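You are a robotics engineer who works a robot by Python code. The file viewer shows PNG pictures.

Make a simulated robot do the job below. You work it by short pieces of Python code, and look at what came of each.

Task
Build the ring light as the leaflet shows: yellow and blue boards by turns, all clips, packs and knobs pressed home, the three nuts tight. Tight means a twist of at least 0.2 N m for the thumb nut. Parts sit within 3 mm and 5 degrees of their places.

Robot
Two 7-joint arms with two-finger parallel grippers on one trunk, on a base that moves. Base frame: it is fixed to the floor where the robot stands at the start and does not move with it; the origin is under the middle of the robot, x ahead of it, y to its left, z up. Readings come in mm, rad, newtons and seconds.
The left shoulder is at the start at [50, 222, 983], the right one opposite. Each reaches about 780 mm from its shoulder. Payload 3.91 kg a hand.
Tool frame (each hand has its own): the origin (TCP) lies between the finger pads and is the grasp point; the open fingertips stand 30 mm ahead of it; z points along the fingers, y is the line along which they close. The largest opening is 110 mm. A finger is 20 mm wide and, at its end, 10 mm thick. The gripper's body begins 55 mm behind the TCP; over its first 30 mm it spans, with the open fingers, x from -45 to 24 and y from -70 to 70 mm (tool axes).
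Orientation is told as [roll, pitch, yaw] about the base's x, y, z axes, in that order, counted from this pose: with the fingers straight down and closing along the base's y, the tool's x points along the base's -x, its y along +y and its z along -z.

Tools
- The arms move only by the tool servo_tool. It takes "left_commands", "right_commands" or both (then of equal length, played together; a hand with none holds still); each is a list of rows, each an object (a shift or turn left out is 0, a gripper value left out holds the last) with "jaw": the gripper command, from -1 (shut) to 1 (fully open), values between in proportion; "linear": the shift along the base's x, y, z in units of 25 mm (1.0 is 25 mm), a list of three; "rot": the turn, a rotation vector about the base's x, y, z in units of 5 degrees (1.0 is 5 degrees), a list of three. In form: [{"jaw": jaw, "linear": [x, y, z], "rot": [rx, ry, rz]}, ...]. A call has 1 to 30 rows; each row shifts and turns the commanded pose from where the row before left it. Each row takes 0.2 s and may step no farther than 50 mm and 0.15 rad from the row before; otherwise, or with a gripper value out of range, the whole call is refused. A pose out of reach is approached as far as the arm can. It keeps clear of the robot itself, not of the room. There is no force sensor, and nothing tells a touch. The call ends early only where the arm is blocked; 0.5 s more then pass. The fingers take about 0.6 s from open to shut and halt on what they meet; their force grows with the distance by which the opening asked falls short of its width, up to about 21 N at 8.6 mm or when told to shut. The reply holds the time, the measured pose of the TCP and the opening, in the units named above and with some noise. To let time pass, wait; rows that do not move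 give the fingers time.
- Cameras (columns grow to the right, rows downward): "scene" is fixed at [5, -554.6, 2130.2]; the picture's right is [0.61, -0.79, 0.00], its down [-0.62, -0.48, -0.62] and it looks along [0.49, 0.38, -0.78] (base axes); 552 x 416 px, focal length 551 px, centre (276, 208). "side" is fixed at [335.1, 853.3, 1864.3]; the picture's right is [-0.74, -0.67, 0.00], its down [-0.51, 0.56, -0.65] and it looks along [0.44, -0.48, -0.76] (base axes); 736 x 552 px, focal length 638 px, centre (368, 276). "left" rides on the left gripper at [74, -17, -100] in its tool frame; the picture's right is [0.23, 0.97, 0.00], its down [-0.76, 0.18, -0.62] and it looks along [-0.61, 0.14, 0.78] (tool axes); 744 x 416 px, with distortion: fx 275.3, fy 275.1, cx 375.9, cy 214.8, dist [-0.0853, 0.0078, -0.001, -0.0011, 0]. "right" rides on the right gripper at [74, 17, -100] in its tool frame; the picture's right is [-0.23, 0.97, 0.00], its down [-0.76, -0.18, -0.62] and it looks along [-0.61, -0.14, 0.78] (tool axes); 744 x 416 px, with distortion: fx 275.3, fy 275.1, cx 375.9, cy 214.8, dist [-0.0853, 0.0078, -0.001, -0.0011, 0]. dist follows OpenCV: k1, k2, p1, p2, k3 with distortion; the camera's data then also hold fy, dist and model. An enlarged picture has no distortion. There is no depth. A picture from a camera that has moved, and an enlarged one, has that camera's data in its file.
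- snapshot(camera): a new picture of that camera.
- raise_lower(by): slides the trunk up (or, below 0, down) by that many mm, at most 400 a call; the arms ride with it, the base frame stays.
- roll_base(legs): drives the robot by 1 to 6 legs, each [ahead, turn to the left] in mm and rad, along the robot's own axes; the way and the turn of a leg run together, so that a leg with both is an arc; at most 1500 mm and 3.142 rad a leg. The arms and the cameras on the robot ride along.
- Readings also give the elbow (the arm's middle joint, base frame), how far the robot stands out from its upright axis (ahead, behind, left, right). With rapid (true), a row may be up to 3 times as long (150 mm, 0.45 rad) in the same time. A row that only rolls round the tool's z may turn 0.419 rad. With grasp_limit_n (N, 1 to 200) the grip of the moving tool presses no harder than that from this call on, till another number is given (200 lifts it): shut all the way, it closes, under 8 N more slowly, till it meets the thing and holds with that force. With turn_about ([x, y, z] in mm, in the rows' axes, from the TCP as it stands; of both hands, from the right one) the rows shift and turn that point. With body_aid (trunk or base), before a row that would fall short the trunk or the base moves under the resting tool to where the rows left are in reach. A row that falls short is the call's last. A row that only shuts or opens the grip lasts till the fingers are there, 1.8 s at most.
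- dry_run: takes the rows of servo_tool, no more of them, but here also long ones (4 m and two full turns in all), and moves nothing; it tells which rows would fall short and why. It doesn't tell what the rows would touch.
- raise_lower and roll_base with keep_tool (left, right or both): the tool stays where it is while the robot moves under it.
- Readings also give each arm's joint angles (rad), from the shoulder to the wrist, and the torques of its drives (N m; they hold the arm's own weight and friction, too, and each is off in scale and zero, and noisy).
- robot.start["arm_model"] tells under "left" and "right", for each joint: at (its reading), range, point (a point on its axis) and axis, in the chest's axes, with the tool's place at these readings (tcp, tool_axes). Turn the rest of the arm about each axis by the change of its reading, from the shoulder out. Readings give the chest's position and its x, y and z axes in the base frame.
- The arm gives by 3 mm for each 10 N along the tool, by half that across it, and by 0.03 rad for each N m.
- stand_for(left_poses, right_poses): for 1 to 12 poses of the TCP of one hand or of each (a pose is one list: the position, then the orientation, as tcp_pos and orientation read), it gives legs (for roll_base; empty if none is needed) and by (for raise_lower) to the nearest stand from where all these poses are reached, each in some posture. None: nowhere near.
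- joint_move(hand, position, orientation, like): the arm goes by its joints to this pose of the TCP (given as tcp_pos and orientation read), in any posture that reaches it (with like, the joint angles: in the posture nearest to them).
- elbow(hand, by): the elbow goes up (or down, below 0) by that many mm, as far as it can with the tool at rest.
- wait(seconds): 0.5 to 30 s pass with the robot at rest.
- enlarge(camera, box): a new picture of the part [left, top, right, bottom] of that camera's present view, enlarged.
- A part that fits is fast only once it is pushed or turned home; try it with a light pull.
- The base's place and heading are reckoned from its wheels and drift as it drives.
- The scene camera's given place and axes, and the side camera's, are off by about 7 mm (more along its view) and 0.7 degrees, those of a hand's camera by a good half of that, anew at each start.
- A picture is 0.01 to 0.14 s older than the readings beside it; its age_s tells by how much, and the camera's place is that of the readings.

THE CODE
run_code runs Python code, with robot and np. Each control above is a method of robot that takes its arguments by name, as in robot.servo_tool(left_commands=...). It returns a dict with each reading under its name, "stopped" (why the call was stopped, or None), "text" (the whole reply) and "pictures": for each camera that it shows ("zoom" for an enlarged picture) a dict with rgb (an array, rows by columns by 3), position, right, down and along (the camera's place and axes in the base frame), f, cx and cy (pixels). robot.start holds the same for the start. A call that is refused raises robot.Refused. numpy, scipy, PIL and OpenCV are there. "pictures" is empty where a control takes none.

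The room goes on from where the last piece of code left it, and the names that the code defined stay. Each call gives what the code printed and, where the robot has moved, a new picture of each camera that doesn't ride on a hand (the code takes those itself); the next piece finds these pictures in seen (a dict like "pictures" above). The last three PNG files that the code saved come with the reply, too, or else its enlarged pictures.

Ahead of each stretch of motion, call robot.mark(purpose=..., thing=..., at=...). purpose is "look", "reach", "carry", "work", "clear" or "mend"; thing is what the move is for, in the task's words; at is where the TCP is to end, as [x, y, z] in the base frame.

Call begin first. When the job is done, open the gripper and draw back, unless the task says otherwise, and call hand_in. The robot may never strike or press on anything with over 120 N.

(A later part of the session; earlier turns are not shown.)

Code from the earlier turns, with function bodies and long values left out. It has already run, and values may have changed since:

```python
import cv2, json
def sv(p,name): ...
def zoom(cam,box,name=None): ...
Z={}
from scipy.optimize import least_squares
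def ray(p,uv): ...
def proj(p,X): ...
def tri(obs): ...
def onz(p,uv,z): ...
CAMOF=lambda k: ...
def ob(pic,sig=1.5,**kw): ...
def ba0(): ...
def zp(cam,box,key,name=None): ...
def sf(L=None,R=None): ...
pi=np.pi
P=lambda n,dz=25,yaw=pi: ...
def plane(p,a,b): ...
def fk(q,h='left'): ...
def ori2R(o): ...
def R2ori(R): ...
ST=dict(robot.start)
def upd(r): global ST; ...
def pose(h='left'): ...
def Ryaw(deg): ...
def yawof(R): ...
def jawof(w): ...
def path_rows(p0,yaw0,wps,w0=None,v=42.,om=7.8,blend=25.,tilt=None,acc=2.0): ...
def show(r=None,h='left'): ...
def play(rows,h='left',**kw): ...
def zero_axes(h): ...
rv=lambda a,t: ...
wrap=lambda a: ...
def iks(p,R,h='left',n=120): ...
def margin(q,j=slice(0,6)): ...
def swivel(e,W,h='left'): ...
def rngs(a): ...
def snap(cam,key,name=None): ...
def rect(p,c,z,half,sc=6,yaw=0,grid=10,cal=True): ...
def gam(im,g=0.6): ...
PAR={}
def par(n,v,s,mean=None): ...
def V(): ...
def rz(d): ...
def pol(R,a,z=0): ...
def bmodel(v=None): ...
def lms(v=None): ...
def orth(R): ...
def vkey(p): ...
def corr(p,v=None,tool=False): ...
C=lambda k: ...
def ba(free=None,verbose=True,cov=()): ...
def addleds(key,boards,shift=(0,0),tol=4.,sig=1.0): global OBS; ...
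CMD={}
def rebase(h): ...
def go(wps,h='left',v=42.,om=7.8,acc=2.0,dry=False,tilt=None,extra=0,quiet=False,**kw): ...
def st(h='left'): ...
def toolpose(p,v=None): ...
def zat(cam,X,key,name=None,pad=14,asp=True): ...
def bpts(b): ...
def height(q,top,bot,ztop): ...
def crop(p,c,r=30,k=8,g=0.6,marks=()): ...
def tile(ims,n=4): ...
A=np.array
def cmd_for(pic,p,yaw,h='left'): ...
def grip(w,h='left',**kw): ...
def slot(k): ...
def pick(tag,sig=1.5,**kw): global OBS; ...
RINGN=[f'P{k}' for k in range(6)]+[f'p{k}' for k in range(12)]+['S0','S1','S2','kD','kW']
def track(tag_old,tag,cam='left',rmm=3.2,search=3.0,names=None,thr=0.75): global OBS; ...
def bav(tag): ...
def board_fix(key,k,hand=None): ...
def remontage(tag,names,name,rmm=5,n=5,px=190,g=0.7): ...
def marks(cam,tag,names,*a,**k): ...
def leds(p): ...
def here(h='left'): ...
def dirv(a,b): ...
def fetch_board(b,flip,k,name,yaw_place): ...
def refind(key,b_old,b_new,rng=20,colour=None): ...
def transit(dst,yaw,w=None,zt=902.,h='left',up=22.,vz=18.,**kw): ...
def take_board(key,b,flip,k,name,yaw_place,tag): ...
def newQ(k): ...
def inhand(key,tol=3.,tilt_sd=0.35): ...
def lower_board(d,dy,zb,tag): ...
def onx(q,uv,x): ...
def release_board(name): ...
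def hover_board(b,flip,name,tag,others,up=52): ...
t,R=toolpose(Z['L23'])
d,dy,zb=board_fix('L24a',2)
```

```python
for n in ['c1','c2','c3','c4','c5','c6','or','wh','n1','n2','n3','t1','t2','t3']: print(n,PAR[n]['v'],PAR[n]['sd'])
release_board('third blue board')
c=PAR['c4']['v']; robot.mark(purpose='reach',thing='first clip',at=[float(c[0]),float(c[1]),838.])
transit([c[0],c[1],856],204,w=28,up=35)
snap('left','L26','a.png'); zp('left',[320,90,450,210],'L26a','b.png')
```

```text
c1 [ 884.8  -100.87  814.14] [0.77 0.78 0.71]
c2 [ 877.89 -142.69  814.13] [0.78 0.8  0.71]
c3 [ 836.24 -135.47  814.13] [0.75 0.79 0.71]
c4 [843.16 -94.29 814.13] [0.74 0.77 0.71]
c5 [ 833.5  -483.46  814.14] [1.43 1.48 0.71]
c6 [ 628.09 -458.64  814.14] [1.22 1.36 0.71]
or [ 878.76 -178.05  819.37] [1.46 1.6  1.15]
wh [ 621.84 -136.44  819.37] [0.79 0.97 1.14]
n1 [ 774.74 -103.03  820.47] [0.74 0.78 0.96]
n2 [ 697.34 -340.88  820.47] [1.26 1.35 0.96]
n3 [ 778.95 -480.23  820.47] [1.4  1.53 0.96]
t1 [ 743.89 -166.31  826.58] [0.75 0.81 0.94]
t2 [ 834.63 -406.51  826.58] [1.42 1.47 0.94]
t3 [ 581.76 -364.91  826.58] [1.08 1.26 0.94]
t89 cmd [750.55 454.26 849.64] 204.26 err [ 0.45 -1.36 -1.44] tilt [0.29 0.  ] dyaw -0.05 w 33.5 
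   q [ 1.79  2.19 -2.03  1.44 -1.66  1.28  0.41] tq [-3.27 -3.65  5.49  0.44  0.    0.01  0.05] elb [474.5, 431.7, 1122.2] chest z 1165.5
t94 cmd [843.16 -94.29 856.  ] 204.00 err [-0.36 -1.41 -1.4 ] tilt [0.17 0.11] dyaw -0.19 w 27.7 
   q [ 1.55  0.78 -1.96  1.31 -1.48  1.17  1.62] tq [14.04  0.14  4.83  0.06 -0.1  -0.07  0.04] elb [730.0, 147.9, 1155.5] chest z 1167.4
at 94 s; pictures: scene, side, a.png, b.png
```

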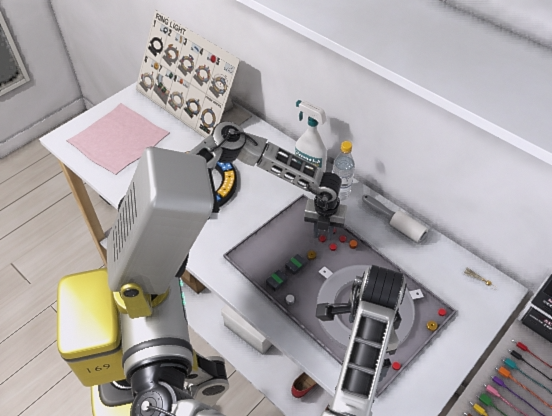

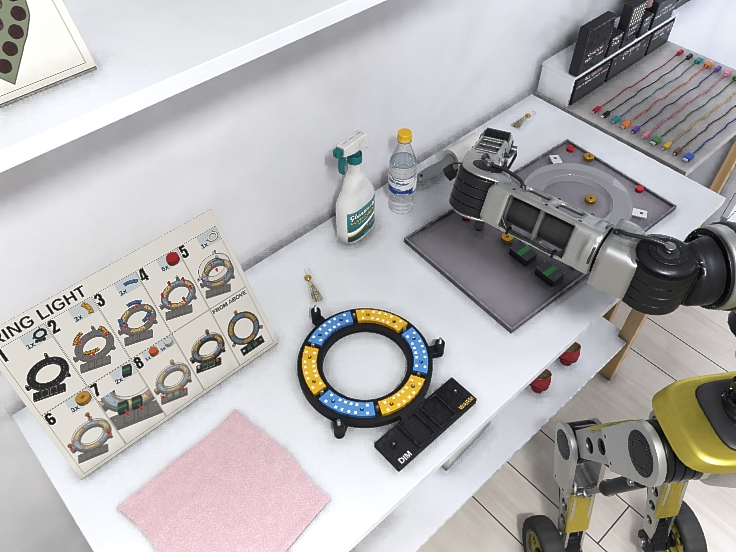

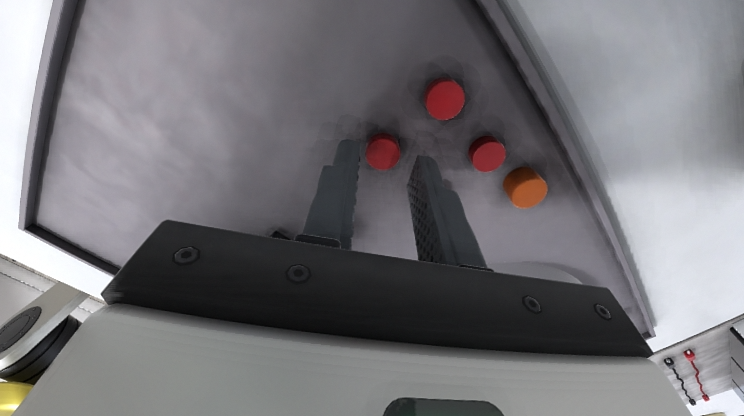

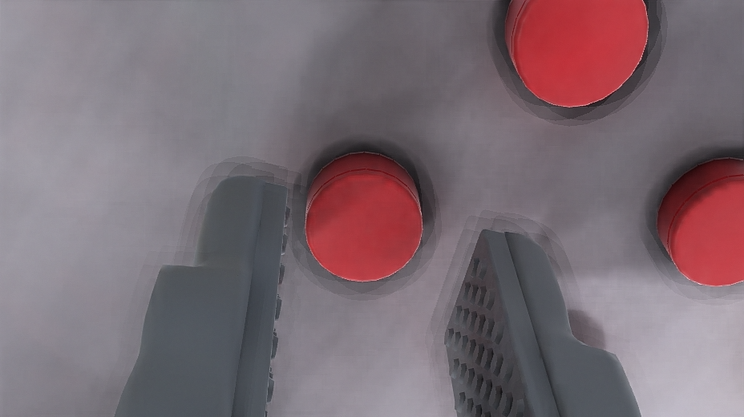

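```python
from scipy.spatial import ConvexHull
def colmask(p,kind):
    im=cv2.GaussianBlur(p['rgb'],(0,0),0.8).astype(float); r,g,b=im.transpose(2,0,1); s=r+g+b+1
    if kind=='red': return (r/s>0.47)&(g/(r+1)<0.5)&(b/(r+1)<0.6)&(b>0.55*g)&(r>35)
    if kind=='orange': return (r/s>0.45)&(b/(r+1)<0.5)&(r>35)
    if kind=='brass': return ((r-b)/s>0.12)&(r>25)
def outline(p,kind,uv,mask=None):
    m=(colmask(p,kind) if mask is None else mask).astype(np.uint8); m=cv2.morphologyEx(m,cv2.MORPH_OPEN,np.ones((3,3)))
    cs,_=cv2.findContours(m,cv2.RETR_EXTERNAL,cv2.CHAIN_APPROX_NONE); cs=[c for c in cs if len(c)>40]
    c=max(cs,key=lambda c:cv2.pointPolygonTest(c,(float(uv[0]),float(uv[1])),True))[:,0,:].astype(float)
    H,W=m.shape; c=c[(c[:,0]>1)&(c[:,1]>1)&(c[:,0]<W-2)&(c[:,1]<H-2)]
    return c[::2]+.5
ANG=np.linspace(0,2*pi,72,endpoint=False); CIRC=np.c_[np.cos(ANG),np.sin(ANG),0*ANG]
def cyl_uv(q,c,r,h,ax=None):
    """c: centre of the face from which the body runs h along ax (default: down)"""
    ax=np.array([0,0,-1.]) if ax is None else ax
    return proj(q,np.vstack([c+r*CIRC,c+r*CIRC+h*ax]))
def hull_d(uv,pts):
    E=ConvexHull(uv).equations; return (pts@E[:,:2].T+E[:,2]).max(1)+0.5
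def draw(p,uvs,pts=None):
    im=p['rgb'].copy()
    for uv in uvs:
        for a in (uv[:72],uv[72:]):
            if len(a): cv2.polylines(im,[np.round((a-.5)*8).astype(np.int32)],True,(0,255,0),1,cv2.LINE_AA,3)
    return im
FLOOR=PAR['bshape']['v'][0]-7; print('floor',FLOOR)
zp('left',[350,65,560,215],'L26b'); p=Z['L26b']; q=corr(p); uvs=[]
for n,kind in [('c4','red'),('c1','red'),('c2','red'),('or','orange')]:
    X=PAR[n]['v']; pts=outline(p,kind,proj(q,X)[0])
    s=least_squares(lambda x:hull_d(cyl_uv(q,A([x[0],x[1],FLOOR+x[3]]),x[2],x[3]),pts),[X[0],X[1],9,8],loss='cauchy',f_scale=.5); x=s.x
    print(n,x,x[:2]-X[:2],np.median(abs(s.fun))); uvs.append(cyl_uv(q,A([x[0],x[1],FLOOR+x[3]]),x[2],x[3]))
sv(draw(p,uvs),'a.png'); print(toolpose(p)[0])
```

```text
floor 806.6011846079842
c4 [842.46 -94.86   9.17   8.77] [-0.7  -0.57] 0.30401517510489384
c1 [ 883.76 -101.77    9.34    8.08] [-1.03 -0.9 ] 0.42825461771144546
c2 [ 877.15 -142.83    9.08    9.02] [-0.74 -0.14] 0.2623489694552745
or [ 877.45 -178.19   10.55   14.  ] [-1.3  -0.14] 0.2683392932129891
[841.93 -96.07 855.19]
at 94 s; pictures: a.png
```

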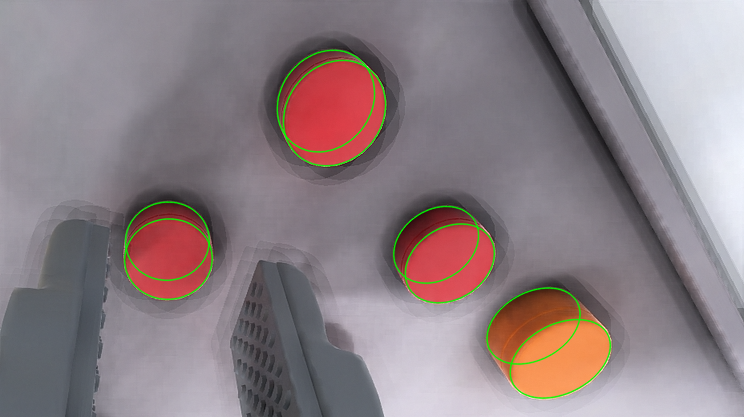

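```python
DIM={'red':(9.1,9.0),'orange':(10.5,14.0)}
def find_round(key,X,kind,zfix=True,mask=None,name=None):
    """place of a round part on the tray floor, as seen in this view"""
    p=Z[key]; q=corr(p); r,h=DIM[kind]; pts=outline(p,kind,proj(q,[X[0],X[1],FLOOR+h])[0],mask)
    f=lambda x:np.r_[hull_d(cyl_uv(q,A([x[0],x[1],FLOOR+h+x[2]]),r,h),pts)/4,x[2]/0.8*.25]
    s=least_squares(f,[X[0],X[1],0],loss='cauchy',f_scale=.2); x=s.x
    t,R=toolpose(p); print('found',x,'med %.2f'%(4*np.median(abs(s.fun))),'minus tool',x[:2]-t[:2],'tool z',t[2])
    if name: sv(draw(p,[cyl_uv(q,A([x[0],x[1],FLOOR+h+x[2]]),r,h)]),name)
    return x
def inhand_round(key,kind,zb0,name=None,mask=None,zs=0.7):
    """centre of the held part's bottom face in the tool frame"""
    p=Z[key]; q=corr(p,None,True); r,h=DIM[kind]; ax=A([0,0,-1.]); pts=outline(p,kind,proj(q,[0,0,zb0-h])[0],mask)
    f=lambda x:np.r_[hull_d(cyl_uv(q,x,r,h,ax),pts)/4,(x[2]-zb0)/zs*.2]
    s=least_squares(f,[0,0,zb0],loss='soft_l1',f_scale=.1); s=least_squares(f,s.x,loss='cauchy',f_scale=.2)
    print('in hand',s.x,'med %.2f'%(4*np.median(abs(s.fun))))
    if name: sv(draw(p,[cyl_uv(q,s.x,r,h,ax)]),name)
    return s.x
BOXC={'left':[325,100,445,200],'right':[299,100,419,200]}
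def take_round(key,X,kind,name,h='left',tip=2.0,mask=None):
    x=find_round(key,X,kind,mask=mask); t,R=toolpose(Z[key]); c=CMD[h]
    assert np.linalg.norm(x[:2]-t[:2])<6
    dz=FLOOR+x[2]+30+tip-t[2]; dz=0.6*dz+0.4*(FLOOR+30+tip-0.4-c['p'][2])
    p=c['p']+[x[0]-t[0],x[1]-t[1],dz]
    robot.mark(purpose='reach',thing=name,at=list(map(float,p)))
    go([(p+[0,0,-dz*0.65],c['yaw'],None,7),(p,c['yaw'],None,8)],h=h,acc=1)
    assert abs(ST[h+'_tcp_pos'][2]-p[2])<3.5
    grip(0,h,grasp_limit_n=200)
    assert abs(ST[h+'_grip_width']-(2*DIM[kind][0]-1.5))<2.5
def locate_ring(tag,cam='left',Qs=None):
    """LEDs of the seated boards fix this view's pose"""
    s=snap(cam,tag); q=corr(s); L=lms(); H,W=s['rgb'].shape[:2]; i=0
    for k in (Qs or range(6)):
        if f'Q{k}' not in PAR: newQ(k)
        X=A([L[f'Q{k}.{j}'] for j in range(12)]) if f'Q{k}.0' in L else A([lms()[f'Q{k}.{j}'] for j in range(12)])
        uv=proj(q,X); u=uv[:,0] if cam=='left' else W-uv[:,0]
        ok=((X-q['position'])@q['along']>30)&(uv[:,0]>4)&(uv[:,0]<W-4)&(uv[:,1]>4)&(uv[:,1]<np.where((u>150)&(u<630),218+(u-160)*.145,290))
        if ok.sum()<2: continue
        l,t=np.maximum(uv[ok].min(0)-12,0); r,b=np.minimum(uv[ok].max(0)+12,[W,H]); key=f'{tag}q{k}'; zp(cam,[l,t,r,b],key); addleds(key,[f'Q{k}'],tol=4.5,sig=1.5)
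    bav(tag)
take_round('L26a',PAR['c4']['v'],'red','first clip')
zp('left',BOXC['left'],'L27a'); hc=inhand_round('L27a','red',32.0)
P_=lms()['P2']; robot.mark(purpose='carry',thing='first clip',at=[float(P_[0]),float(P_[1]),857.])
transit([P_[0],P_[1],871],204,up=30)
zp('left',BOXC['left'],'L28a'); hc=inhand_round('L28a','red',32.0,'b.png')
locate_ring('L28'); marks('left','L28',RINGN,rmm=5); sv(Z['L28'],'c.png')
```

```text
found [842.72 -94.61   0.55] med 0.36 minus tool [0.79 1.46] tool z 855.1891673454413
t95 cmd [843.95 -92.83 839.26] 204.00 err [-0.35 -1.37 -0.16] tilt [0.17 0.11] dyaw -0.07 w 27.7 
   q [ 1.51  0.77 -1.96  1.28 -1.48  1.14  1.61] tq [13.55 -0.48  5.03 -0.4   0.   -0.06 -0.05] elb [727.1, 142.6, 1145.4] chest z 1167.4
t96 cmd [843.95 -92.83 839.26] 204.00 err [-0.35 -1.37 -0.16] tilt [0.17 0.11] dyaw -0.07 w 17.9 
   q [ 1.51  0.77 -1.96  1.28 -1.48  1.14  1.61] tq [13.14 -0.11  4.44 -0.28 -0.01 -0.01  0.02] elb [727.1, 142.6, 1145.4] chest z 1167.4
in hand [ 0.03 -0.04 32.95] med 0.79
t100 cmd [707.54 419.03 871.  ] 204.00 err [-0.54 -1.33 -1.  ] tilt [0.06 0.11] dyaw -0.19 w 18.0 
   q [ 1.72  2.35 -1.93  1.75 -1.72  1.34  0.55] tq [-3.51 -1.59  5.6   1.09 -0.09 -0.1   0.06] elb [426.6, 433.5, 1128.4] chest z 1165.2
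in hand [-7.65  3.09 45.83] med 4.40
L28q2 9 found 8 matched; mean offset [-0.43 -1.57]
L28q3 1 found 1 matched; mean offset [-1.15 -1.11]
L28q4 14 found 12 matched; mean offset [-0.72 -2.06]
L28q5 12 found 10 matched; mean offset [-0.24 -2.22]
view corr [ 0.49  1.4  -0.39] [0.03 0.04 0.06]
L28 ['P2', 'P3', 'P4', 'p4', 'p5', 'p6', 'p7', 'p8', 'p9', 'S1', 'kD']
at 100 s; pictures: scene, side, b.png, a.png, c.png
```

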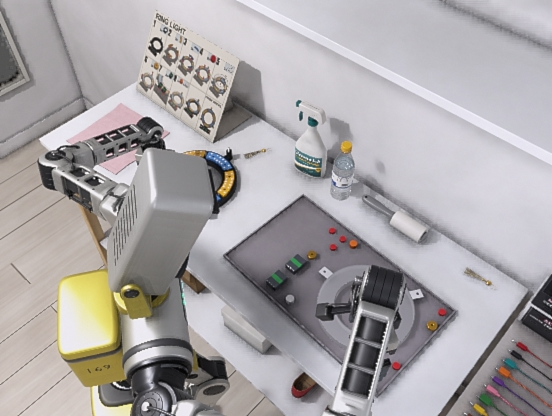

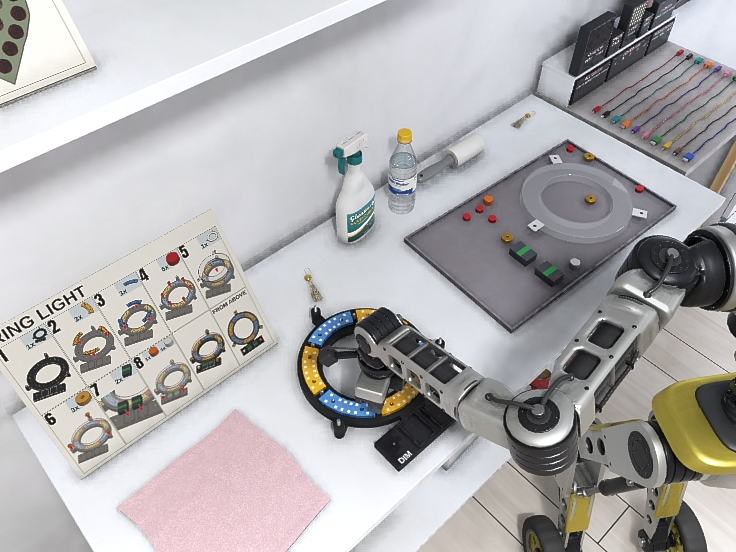

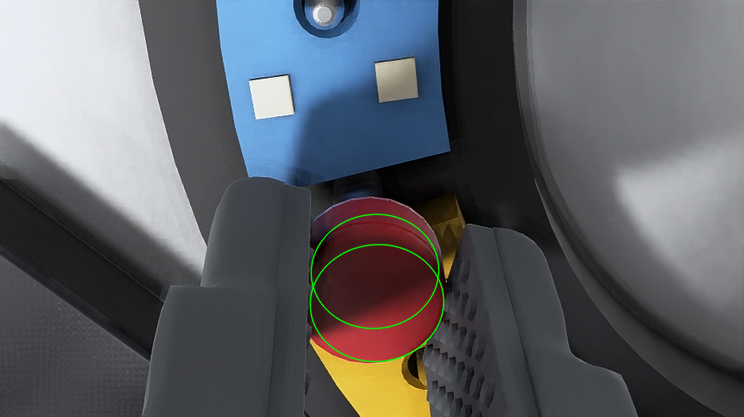

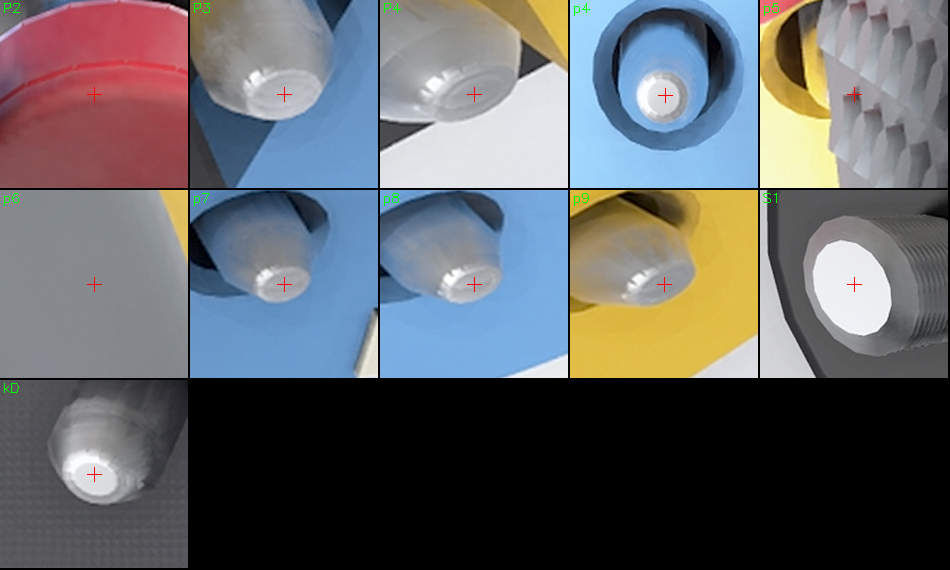

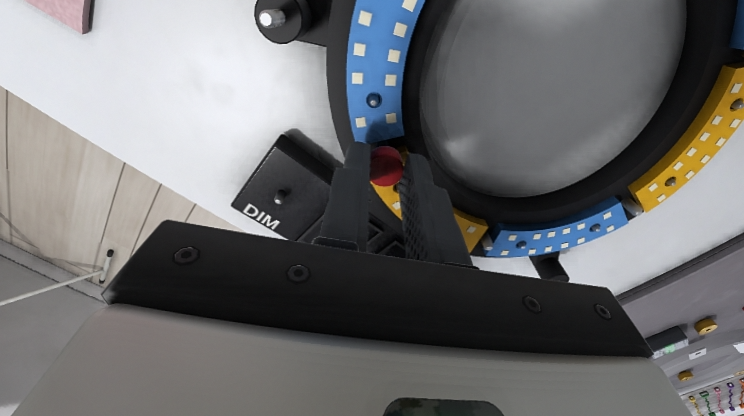

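```python
pick('L28',P3=(282,97),P4=(471,95),p4=(661,96),p7=(282,284),p8=(471,284),p9=(663,285),S1=(851,287),kD=(94,479))
ba(cov=['cam_left','ring','knobpins',vkey(Z['L28'])])
hc=inhand_round('L27a','red',32.5,'a.png')
def overlay(key,hc,kind,name): q=corr(Z[key],None,True); sv(draw(Z[key],[cyl_uv(q,hc,*DIM[kind],A([0,0,-1.]))]),name)
overlay('L28a',hc,'red','b.png')
def round_fix(key,hc,target):
    t,R=toolpose(Z[key]); X=t+R@hc; d=np.array(target[:2])-X[:2]; print('bottom at',X,'needs',d,'tilt',np.degrees(R2ori(R)[:2])); return d,X[2]
d,zb=round_fix('L28a',hc,lms()['P2'])
```

```text
it 2 rms 0.28 bad [] fing [-1.4  1.   0.2  0.7  0.4  0.4 -0.8 -0.3  0.8  0.1  0.5  0.   0.7 -1.8 -1.   0.6  0.1 -1.  -0.2  0.5]
cam_left [-4.9   3.73  6.28 -0.13 -0.07  0.2 ] +- [0.12 0.17 0.3  0.04 0.04 0.04]
ring [793.19 356.38  -6.1 ] +- [0.24 0.24 0.05]
knobpins [-162.02   78.02  826.99] +- [0.28 0.14 0.43]
view_left_767.0_461.5_971.2 [ 0.58  1.11 -0.39  0.02  0.03  0.03] +- [0.3  0.33 0.32 0.07 0.06 0.04]
in hand [ 0.04 -0.04 32.93] med 0.70
bottom at [706.96 417.12 837.83] needs [0.51 1.79] tilt [0.12 0.06]
at 100 s; pictures: a.png, b.png
```

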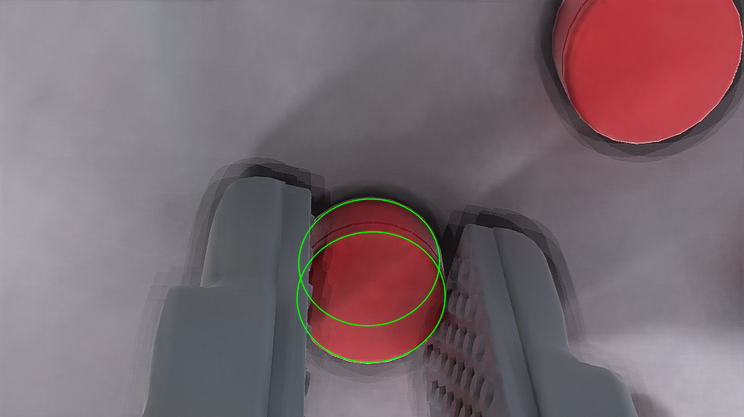

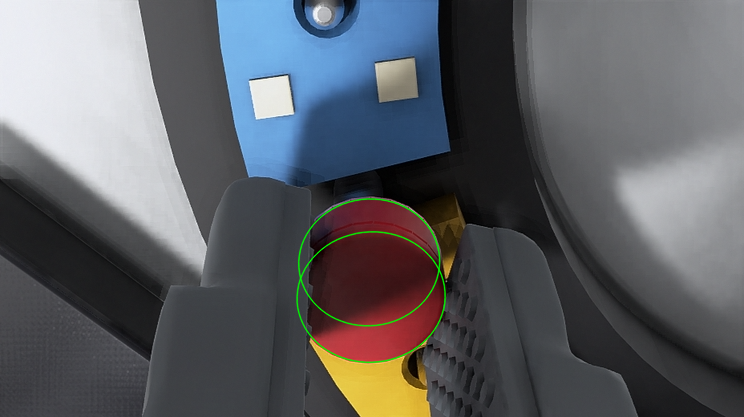

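```python
c=CMD['left']; p=c['p']+[d[0],d[1],0]; ZSEAT=p[2]+825.3-zb
go([(p+[0,0,-2],c['yaw'],None,2),([p[0],p[1],ZSEAT],c['yaw'],None,4)],acc=1.0)
locate_ring('L29'); zp('left',BOXC['left'],'L29a'); overlay('L29a',hc,'red','b.png'); round_fix('L29a',hc,lms()['P2'])
```

```text
t101 cmd [708.05 420.82 858.47] 204.00 err [-0.15 -1.32  0.43] tilt [0.17 0.23] dyaw -0.19 w 18.0 
   q [ 1.73  2.34 -1.97  1.72 -1.73  1.31  0.54] tq [-3.68 -2.26  4.35  0.28 -0.12 -0.16 -0.02] elb [428.0, 435.1, 1125.7] chest z 1165.3
L29q2 8 found 7 matched; mean offset [-0.17  0.08]
L29q3 1 found 1 matched; mean offset [-0.34 -0.63]
L29q4 14 found 12 matched; mean offset [-0.07 -0.86]
L29q5 11 found 10 matched; mean offset [ 0.56 -0.95]
view corr [ 0.16 -0.19 -0.8 ] [-0.01  0.04 -0.05]
bottom at [707.85 418.96 826.45] needs [-0.38 -0.06] tilt [0.17 0.14]
at 101 s; pictures: scene, side, b.png
```

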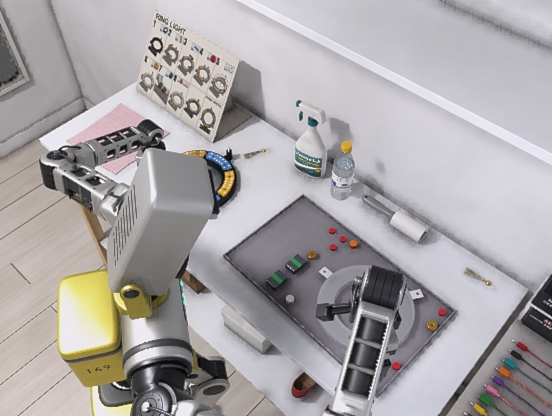

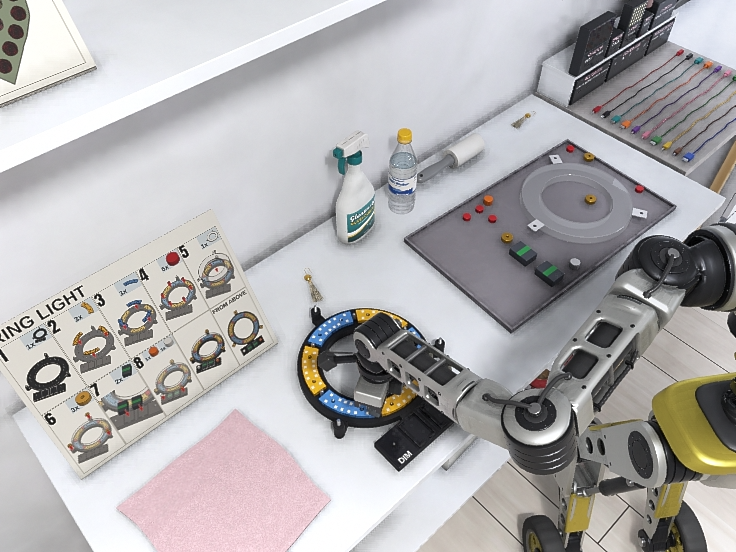

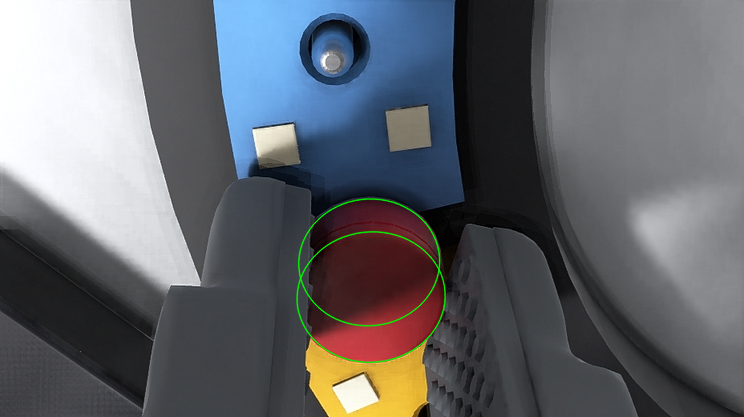

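```python
p,y=here(); robot.mark(purpose='work',thing='first clip',at=[float(p[0]),float(p[1]),float(ZSEAT)])
go([([p[0],p[1],ZSEAT-6],y,None,2.5)],acc=.6,extra=1)
locate_ring('L30'); zp('left',BOXC['left'],'L30a'); overlay('L30a',hc,'red','b.png'); round_fix('L30a',hc,lms()['P2'])
```

```text
t102 cmd [708.05 420.82 852.47] 204.00 err [-0.25 -1.42  6.43] tilt [0.17 0.34] dyaw -0.30 w 18.1 
   q [ 1.75  2.34 -1.97  1.72 -1.74  1.31  0.54] tq [-3.78 -1.41  1.85  1.11  0.01 -0.17 -0.03] elb [428.3, 435.3, 1123.0] chest z 1164.1
L30q2 8 found 7 matched; mean offset [-1.09  0.28]
L30q3 1 found 1 matched; mean offset [-1.12  0.09]
L30q4 14 found 12 matched; mean offset [-1.    0.12]
L30q5 11 found 10 matched; mean offset [-0.8 -0. ]
view corr [ 1.15 -0.27 -0.3 ] [-0.03  0.04 -0.03]
bottom at [707.86 418.96 826.37] needs [-0.39 -0.06] tilt [0.2  0.28]
at 102 s; pictures: scene, side, b.png
```

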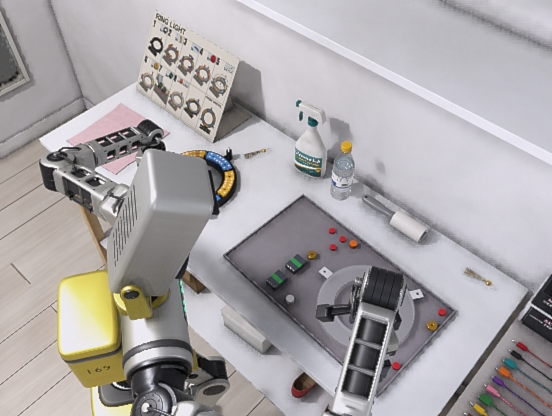

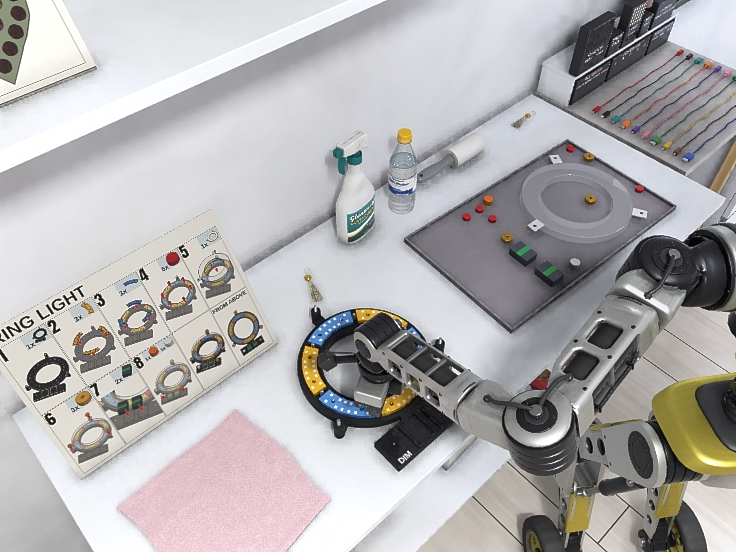

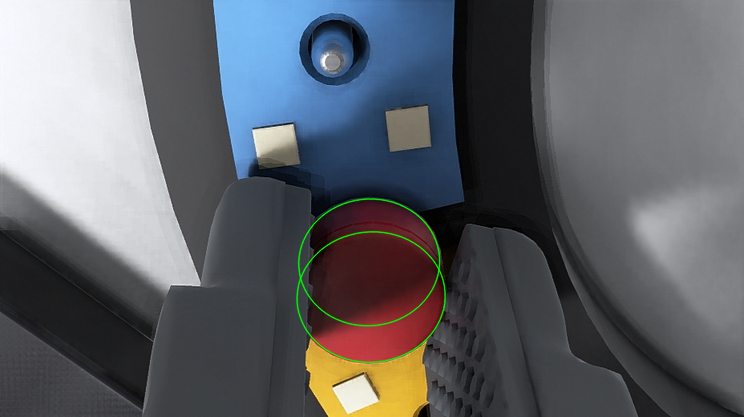

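```python
go([([p[0],p[1],ZSEAT-10],y,None,2)],acc=.6,extra=1)
locate_ring('L31'); zp('left',BOXC['left'],'L31a'); overlay('L31a',hc,'red','b.png'); round_fix('L31a',hc,lms()['P2'])
```

```text
t103 cmd [708.05 420.82 848.47] 204.00 err [ 1.15 -1.42  8.83] tilt [0.23 0.4 ] dyaw -0.30 w 18.2 
   q [ 1.75  2.34 -1.98  1.72 -1.74  1.3   0.54] tq [-3.52 -1.81  0.24  0.22  0.06 -0.27  0.02] elb [428.4, 433.6, 1119.4] chest z 1164.1
L31q2 8 found 7 matched; mean offset [-0.32  1.16]
L31q3 1 found 1 matched; mean offset [-0.4  0.6]
L31q4 13 found 11 matched; mean offset [-0.17  0.42]
L31q5 11 found 10 matched; mean offset [0.32 0.53]
view corr [ 0.27 -1.23 -0.66] [-0.03  0.   -0.07]
bottom at [708.09 419.07 822.87] needs [-0.62 -0.17] tilt [0.25 0.32]
at 103 s; pictures: scene, side, b.png
```

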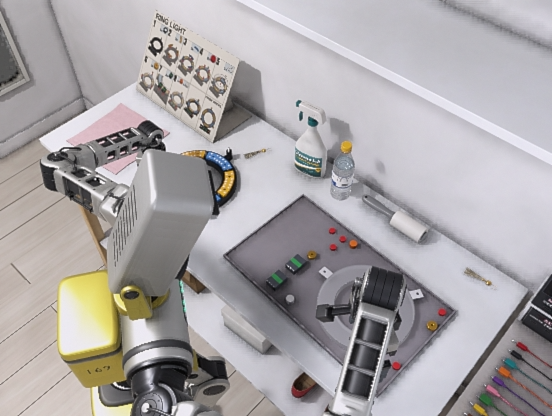

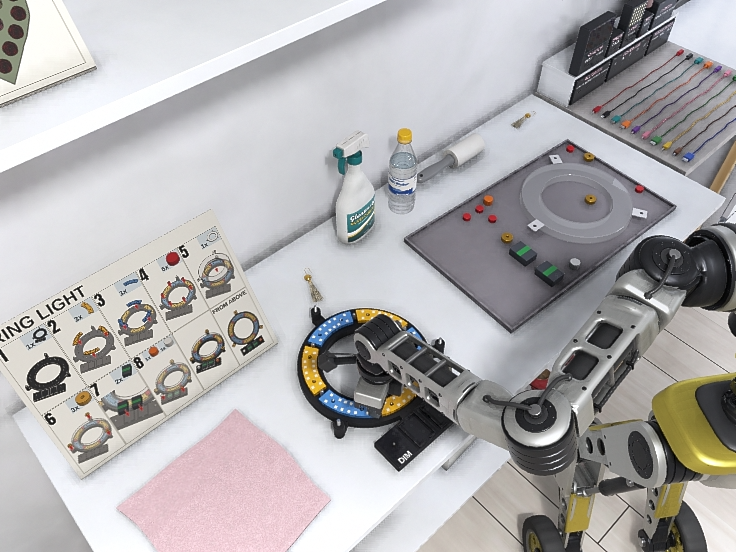

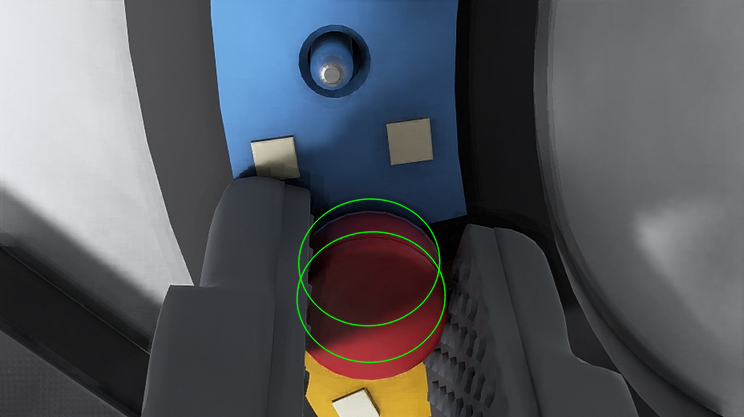

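```python
def pull_off(zneutral,name,w,rise=17,lim=2.5,h='left'):
    p,y=here(h); robot.mark(purpose='work',thing=name,at=[float(p[0]),float(p[1]),float(zneutral+rise)])
    c=CMD[h]; rows,Q=path_rows(p,y,[([p[0],p[1],zneutral-1.5],y,None,3),([p[0],p[1],zneutral],y,None,1),([p[0],p[1],zneutral+rise],y,None,4)],acc=.6)
    rows[0]['jaw']=jawof(w); r=play(rows,h,grasp_limit_n=lim); c['p']=Q[-1,:3].copy(); c['w']=w; st(h)
    if r['stopped']: raise RuntimeError(r['text'])
pull_off(ZSEAT-2.7,'first clip',14)
locate_ring('L32'); zp('left',BOXC['left'],'L32a','b.png')
```

```text
t105 cmd [708.05 420.82 872.77] 204.00 err [ 0.75 -2.02  1.13] tilt [0.29 0.  ] dyaw 0.21 w 14.1 
   q [ 1.71  2.34 -1.92  1.74 -1.71  1.34  0.55] tq [-4.17 -2.19  5.42  0.88  0.01 -0.03 -0.01] elb [429.0, 433.5, 1129.6] chest z 1164.8
L32q2 10 found 9 matched; mean offset [ 0.16 -0.38]
L32q3 1 found 1 matched; mean offset [ 0.22 -0.14]
L32q4 14 found 12 matched; mean offset [ 0.17 -0.05]
L32q5 13 found 11 matched; mean offset [ 0.09 -0.12]
view corr [-0.01  0.41  0.15] [-0.01  0.04 -0.01]
at 105 s; pictures: scene, side, b.png
```

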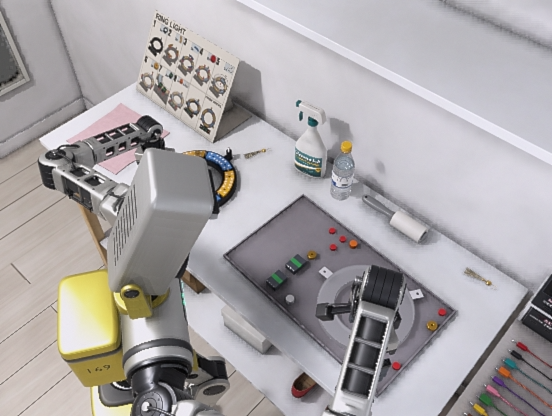

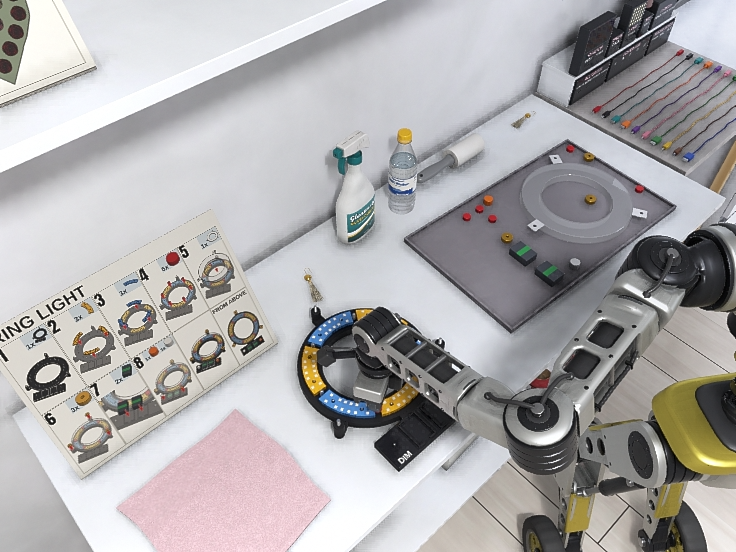

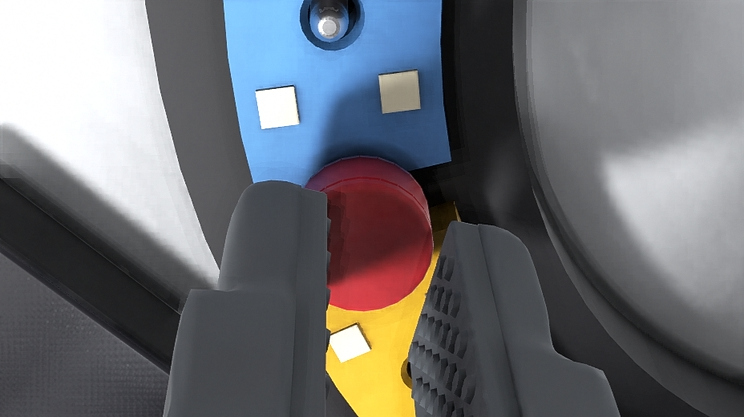

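```python
def colmask(p,kind):
    im=cv2.GaussianBlur(p['rgb'],(0,0),0.8).astype(float); r,g,b=im.transpose(2,0,1); s=r+g+b+1
    if kind=='red': return (r/s>0.40)&(g/(r+1)<0.66)&(b>0.72*g)&(r>30)
    if kind=='orange': return (r/s>0.45)&(b/(r+1)<0.5)&(r>35)
    if kind=='brass': return ((r-b)/s>0.12)&(r>25)
def seated(key,P,kind,z0=825.5,name='b.png',mask=None):
    p=Z[key]; q=corr(p); r,h=DIM[kind]; pts=outline(p,kind,proj(q,[P[0],P[1],z0+h])[0],mask)
    s=least_squares(lambda x:hull_d(cyl_uv(q,A([P[0],P[1],x[0]+h]),r,h),pts),[z0],loss='cauchy',f_scale=1); print('seated bottom z',s.x,'med %.2f'%np.median(abs(s.fun)))
    if name: sv(draw(p,[cyl_uv(q,A([P[0],P[1],s.x[0]+h]),r,h)]),name)
    return s.x[0]
seated('L32a',lms()['P2'],'red',name='a.png'); print([PAR[f'Q{k}']['v'] for k in range(6)])
def fetch_clip(cn,pin,yaw,name,tag,h='left'):
    c=PAR[cn]['v']; robot.mark(purpose='reach',thing=name,at=[float(c[0]),float(c[1]),838.])
    transit([c[0],c[1],856],yaw,w=28,up=14,h=h,grasp_limit_n=200)
    zp(h,BOXC[h],tag+'h'); take_round(tag+'h',c,'red',name,h=h,tip=2.3)
    zp(h,BOXC[h],tag+'g'); hc=inhand_round(tag+'g','red',32.8)
    P_=lms()[pin]; robot.mark(purpose='carry',thing=name,at=[float(P_[0]),float(P_[1]),857.])
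    transit([P_[0],P_[1],871],yaw,up=30,h=h)
    locate_ring(tag,h); zp(h,BOXC[h],tag+'a'); overlay(tag+'a',hc,'red','b.png'); d,zb=round_fix(tag+'a',hc,P_)
    return hc,d,zb
hc,d,zb=fetch_clip('c3','P5',204,'second clip','L33')
```

```text
seated bottom z [825.64] med 1.38
[array([898.38, 344.74,  -6.08, 825.61]), array([856.36, 441.68,  53.96, 825.28]), array([750.41, 453.2 , 114.06, 825.44]), array([687.14, 367.93, 173.73, 825.14]), array([730.03, 269.85, 233.92, 825.43]), array([836.33, 258.62, 293.93, 825.58])]
t110 cmd [ 836.26 -135.43  856.  ] 204.00 err [-0.76 -1.67  0.7 ] tilt [0.   0.29] dyaw 0.16 w 28.0 
   q [ 1.54  0.65 -1.96  1.21 -1.45  1.19  1.65] tq [14.32 -0.58  4.68 -0.89  0.   -0.04  0.01] elb [725.4, 111.3, 1149.5] chest z 1164.9
found [ 836.92 -133.74    3.14] med 0.38 minus tool [2.05 2.5 ] tool z 855.7412856683308
t111 cmd [ 838.31 -132.92  840.78] 204.00 err [-0.01 -0.98 -0.28] tilt [0.06 0.29] dyaw 0.04 w 28.0 
   q [ 1.51  0.65 -1.96  1.18 -1.45  1.16  1.64] tq [13.81 -0.65  4.96 -0.82 -0.08 -0.02  0.07] elb [725.1, 108.6, 1141.4] chest z 1164.9
t111 cmd [ 838.31 -132.92  840.78] 204.00 err [-0.01 -0.98 -0.48] tilt [0.06 0.29] dyaw 0.04 w 17.7 
   q [ 1.51  0.65 -1.96  1.18 -1.45  1.16  1.64] tq [14.49 -0.18  4.54 -0.22  0.   -0.01  0.03] elb [724.1, 109.1, 1144.8] chest z 1164.9
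in hand [-0.29 -0.39 31.74] med 0.73
t115 cmd [878.91 293.86 871.  ] 204.00 err [-0.81 -1.66  0.2 ] tilt [0.06 0.29] dyaw 0.04 w 17.7 
   q [ 1.66  1.66 -2.    1.34 -1.5   1.24  0.79] tq [ 3.65 -2.15  5.22 -0.58  0.02 -0.09  0.04] elb [613.3, 372.0, 1151.4] chest z 1162.6
L33q0 13 found 11 matched; mean offset [ 0.1  -0.48]
L33q1 10 found 8 matched; mean offset [-0.51  0.49]
L33q2 13 found 11 matched; mean offset [-1.22  0.41]
L33q3 0 found 0 matched; mean offset None
L33q5 5 found 4 matched; mean offset [-0.23 -0.89]
view corr [-0.23  0.7  -1.1 ] [-0.11  0.04 -0.03]
bottom at [877.22 292.47 838.79] needs [1.69 1.39] tilt [0.09 0.07]
at 115 s; pictures: scene, side, a.png, b.png
```

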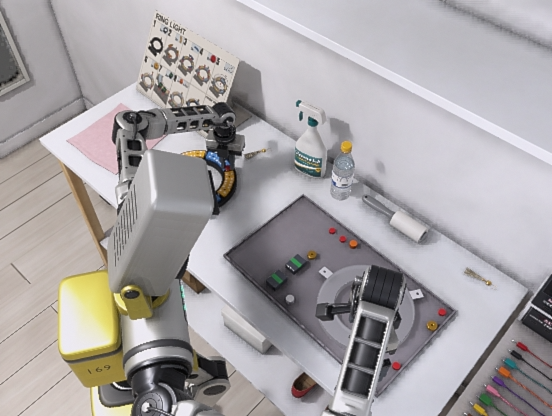

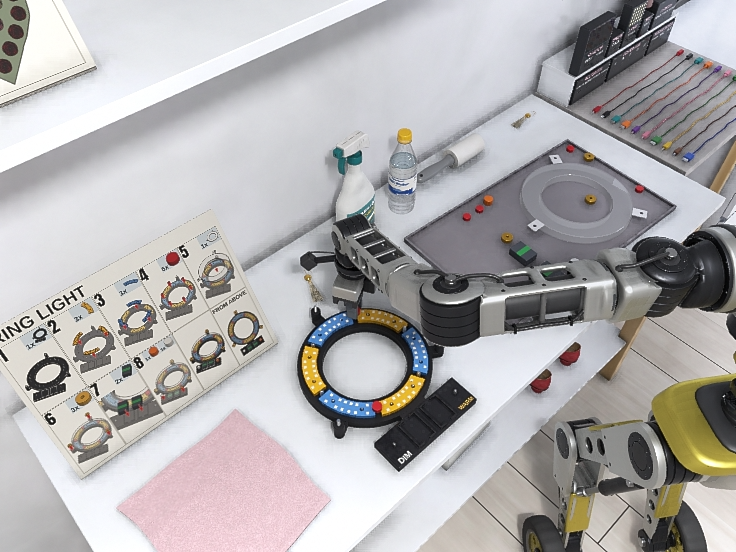

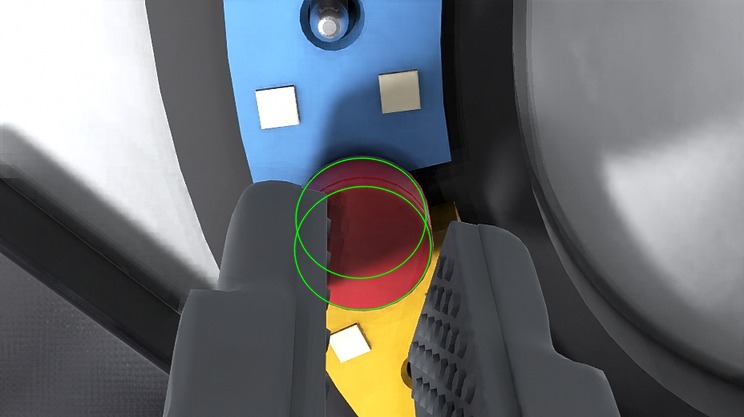

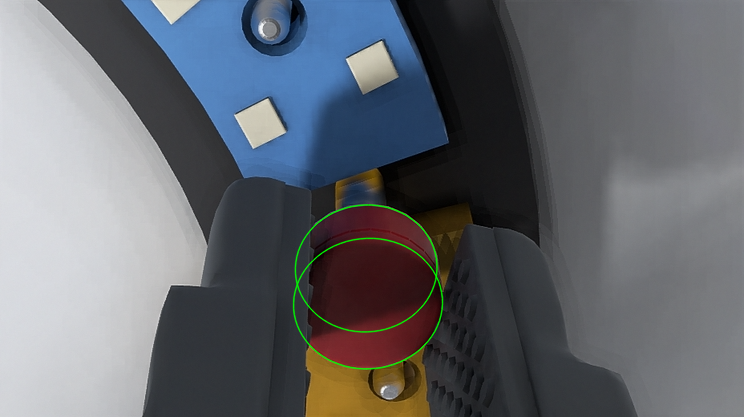

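```python
def inhand_round(key,kind,zb0,name=None,mask=None,zs=0.7,y0=0.05):
    p=Z[key]; q=corr(p,None,True); r,h=DIM[kind]; ax=A([0,0,-1.]); pts=outline(p,kind,proj(q,[0,0,zb0-h])[0],mask)
    x=A([0,0,zb0,r])
    for thr in (12,4,2,1.5):
        e=hull_d(cyl_uv(q,x[:3],x[3],h,ax),pts)
        if thr==12: 
            x[:2]=least_squares(lambda y:hull_d(cyl_uv(q,A([y[0],y[1],zb0]),r,h,ax),pts),[0,0],loss='soft_l1',f_scale=.5).x; e=hull_d(cyl_uv(q,x[:3],x[3],h,ax),pts); thr=6
        k=abs(e)<thr; w=np.sqrt(4/k.sum())/0.5
        f=lambda x:np.r_[hull_d(cyl_uv(q,x[:3],x[3],h,ax),pts[k])*w,(x[2]-zb0)/zs,(x[1]-y0)/0.12,(x[3]-r)/0.15]
        x=least_squares(f,x).x
    print('in hand',x,'inliers %.2f'%k.mean())
    if name: sv(draw(p,[cyl_uv(q,x[:3],x[3],h,ax)]),name)
    return x[:3]
def find_round(key,X,kind,mask=None,name=None,dz=0):
    p=Z[key]; q=corr(p); r,h=DIM[kind]; pts=outline(p,kind,proj(q,[X[0],X[1],FLOOR+h])[0],mask)
    s=least_squares(lambda x:hull_d(cyl_uv(q,A([x[0],x[1],FLOOR+h]),x[2],h),pts),[X[0],X[1],r],loss='soft_l1',f_scale=.5); x=s.x
    t,R=toolpose(p); print('found',x,'med %.2f'%(np.median(abs(s.fun))),'minus tool',x[:2]-t[:2],'tool z',t[2])
    if name: sv(draw(p,[cyl_uv(q,A([x[0],x[1],FLOOR+h]),x[2],h)]),name)
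    return A([x[0],x[1],0])
find_round('L26a',PAR['c4']['v'],'red'); find_round('L33h',PAR['c3']['v'],'red')
inhand_round('L27a','red',33.5); inhand_round('L33g','red',34.8); inhand_round('L33g','red',33); inhand_round('L33a','red',34.8)
print(toolpose(Z['L27a'])[0],toolpose(Z['L33g'])[0])
```

```text
found [842.53 -94.85   9.36] med 0.37 minus tool [0.6  1.23] tool z 855.1891673454413
found [ 835.79 -134.72    9.34] med 0.33 minus tool [0.92 1.52] tool z 855.7412856683308
in hand [-0.19  0.01 33.31  9.3 ] inliers 0.61
in hand [-1.74  0.03 34.45  9.33] inliers 0.61
in hand [-1.21 -0.09 33.45  9.24] inliers 0.62
in hand [-1.74  0.05 34.45  9.24] inliers 0.66
[843.51 -94.9  839.18] [ 837.41 -134.77  840.25]
at 115 s; pictures: none, as the robot has not moved
```

```python
DIM['red']=(9.3,9.0)
def set_round(tag,hc,P_,kind,name,zseat,h='left',press=8.5,loc=True):
    d,zb=round_fix(tag+'a',hc,P_); assert np.linalg.norm(d)<4
    c=CMD[h]; p=c['p']+[d[0],d[1],0]; zs=p[2]+zseat-zb
    go([(p+[0,0,-2],c['yaw'],None,2),([p[0],p[1],zs],c['yaw'],None,4)],acc=1.0,h=h)
    locate_ring(tag+'s',h); zp(h,BOXC[h],tag+'sa'); overlay(tag+'sa',hc,kind,'a.png'); d2,z2=round_fix(tag+'sa',hc,P_)
    assert z2<zseat+2.2,'not on the pin'
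    robot.mark(purpose='work',thing=name,at=[float(p[0]),float(p[1]),float(zs)])
    go([([p[0],p[1],zs-press],c['yaw'],None,2.5)],acc=.6,extra=1,h=h)
    return zs
def seat_clip(tag,hc,pin,name,h='left'):
    P_=lms()[pin]; zs=set_round(tag,hc,P_,'red',name,825.6,h)
    zn=min(zs,ST[h+'_tcp_pos'][2]-0.3)
    pull_off(zn,name,14,rise=16,h=h)
    locate_ring(tag+'e',h); zp(h,BOXC[h],tag+'ea'); seated(tag+'ea',P_,'red')
hc=inhand_round('L33g','red',34.6)
seat_clip('L33',hc,'P5','second clip')
```

```text
in hand [-1.82  0.03 34.59  9.36] inliers 0.60
bottom at [876.   291.47 835.95] needs [2.92 2.4 ] tilt [0.09 0.07]
t117 cmd [881.83 296.26 860.65] 204.00 err [-1.63  0.14 -0.35] tilt [0.06 0.29] dyaw 0.04 w 17.7 
   q [ 1.64  1.63 -2.02  1.31 -1.47  1.2   0.77] tq [ 3.69 -1.46  4.54 -0.15 -0.03 -0.24  0.07] elb [617.7, 368.9, 1152.8] chest z 1162.6
L33sq0 12 found 10 matched; mean offset [ 0.56 -0.39]
L33sq1 11 found 9 matched; mean offset [ 0.13 -0.14]
L33sq2 13 found 11 matched; mean offset [ 0.57 -0.8 ]
L33sq3 0 found 0 matched; mean offset None
L33sq5 6 found 5 matched; mean offset [ 0.86 -0.26]
view corr [-0.04  0.53 -0.39] [-0.13  0.23 -0.13]
bottom at [879.07 293.77 826.34] needs [-0.15  0.09] tilt [0.1  0.09]
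t118 cmd [881.83 296.26 852.15] 204.00 err [-1.53 -1.66  5.45] tilt [0.06 0.4 ] dyaw 0.04 w 17.9 
   q [ 1.63  1.63 -2.03  1.3  -1.46  1.18  0.77] tq [ 0.86 -2.23  1.69  0.65  0.35 -0.54  0.08] elb [624.4, 367.1, 1153.6] chest z 1161.4
t120 cmd [881.83 296.26 873.3 ] 204.00 err [-0.23 -2.26  1.7 ] tilt [0.23 0.17] dyaw -0.02 w 14.4 
   q [ 1.65  1.65 -1.98  1.32 -1.49  1.24  0.78] tq [ 4.06 -1.3   5.28 -0.38  0.03 -0.03 -0.01] elb [616.3, 368.6, 1153.2] chest z 1162.8
L33eq0 13 found 11 matched; mean offset [-0.49  2.02]
L33eq1 11 found 9 matched; mean offset [-1.05  2.7 ]
L33eq2 13 found 11 matched; mean offset [-1.42  2.5 ]
L33eq3 1 found 1 matched; mean offset [-2.07  2.89]
L33eq5 3 found 2 matched; mean offset [-0.68  2.  ]
view corr [ 0.46 -1.73 -0.59] [-0.14  0.01 -0.03]
seated bottom z [825.69] med 1.60
at 120 s; pictures: scene, side, a.png, b.png
```

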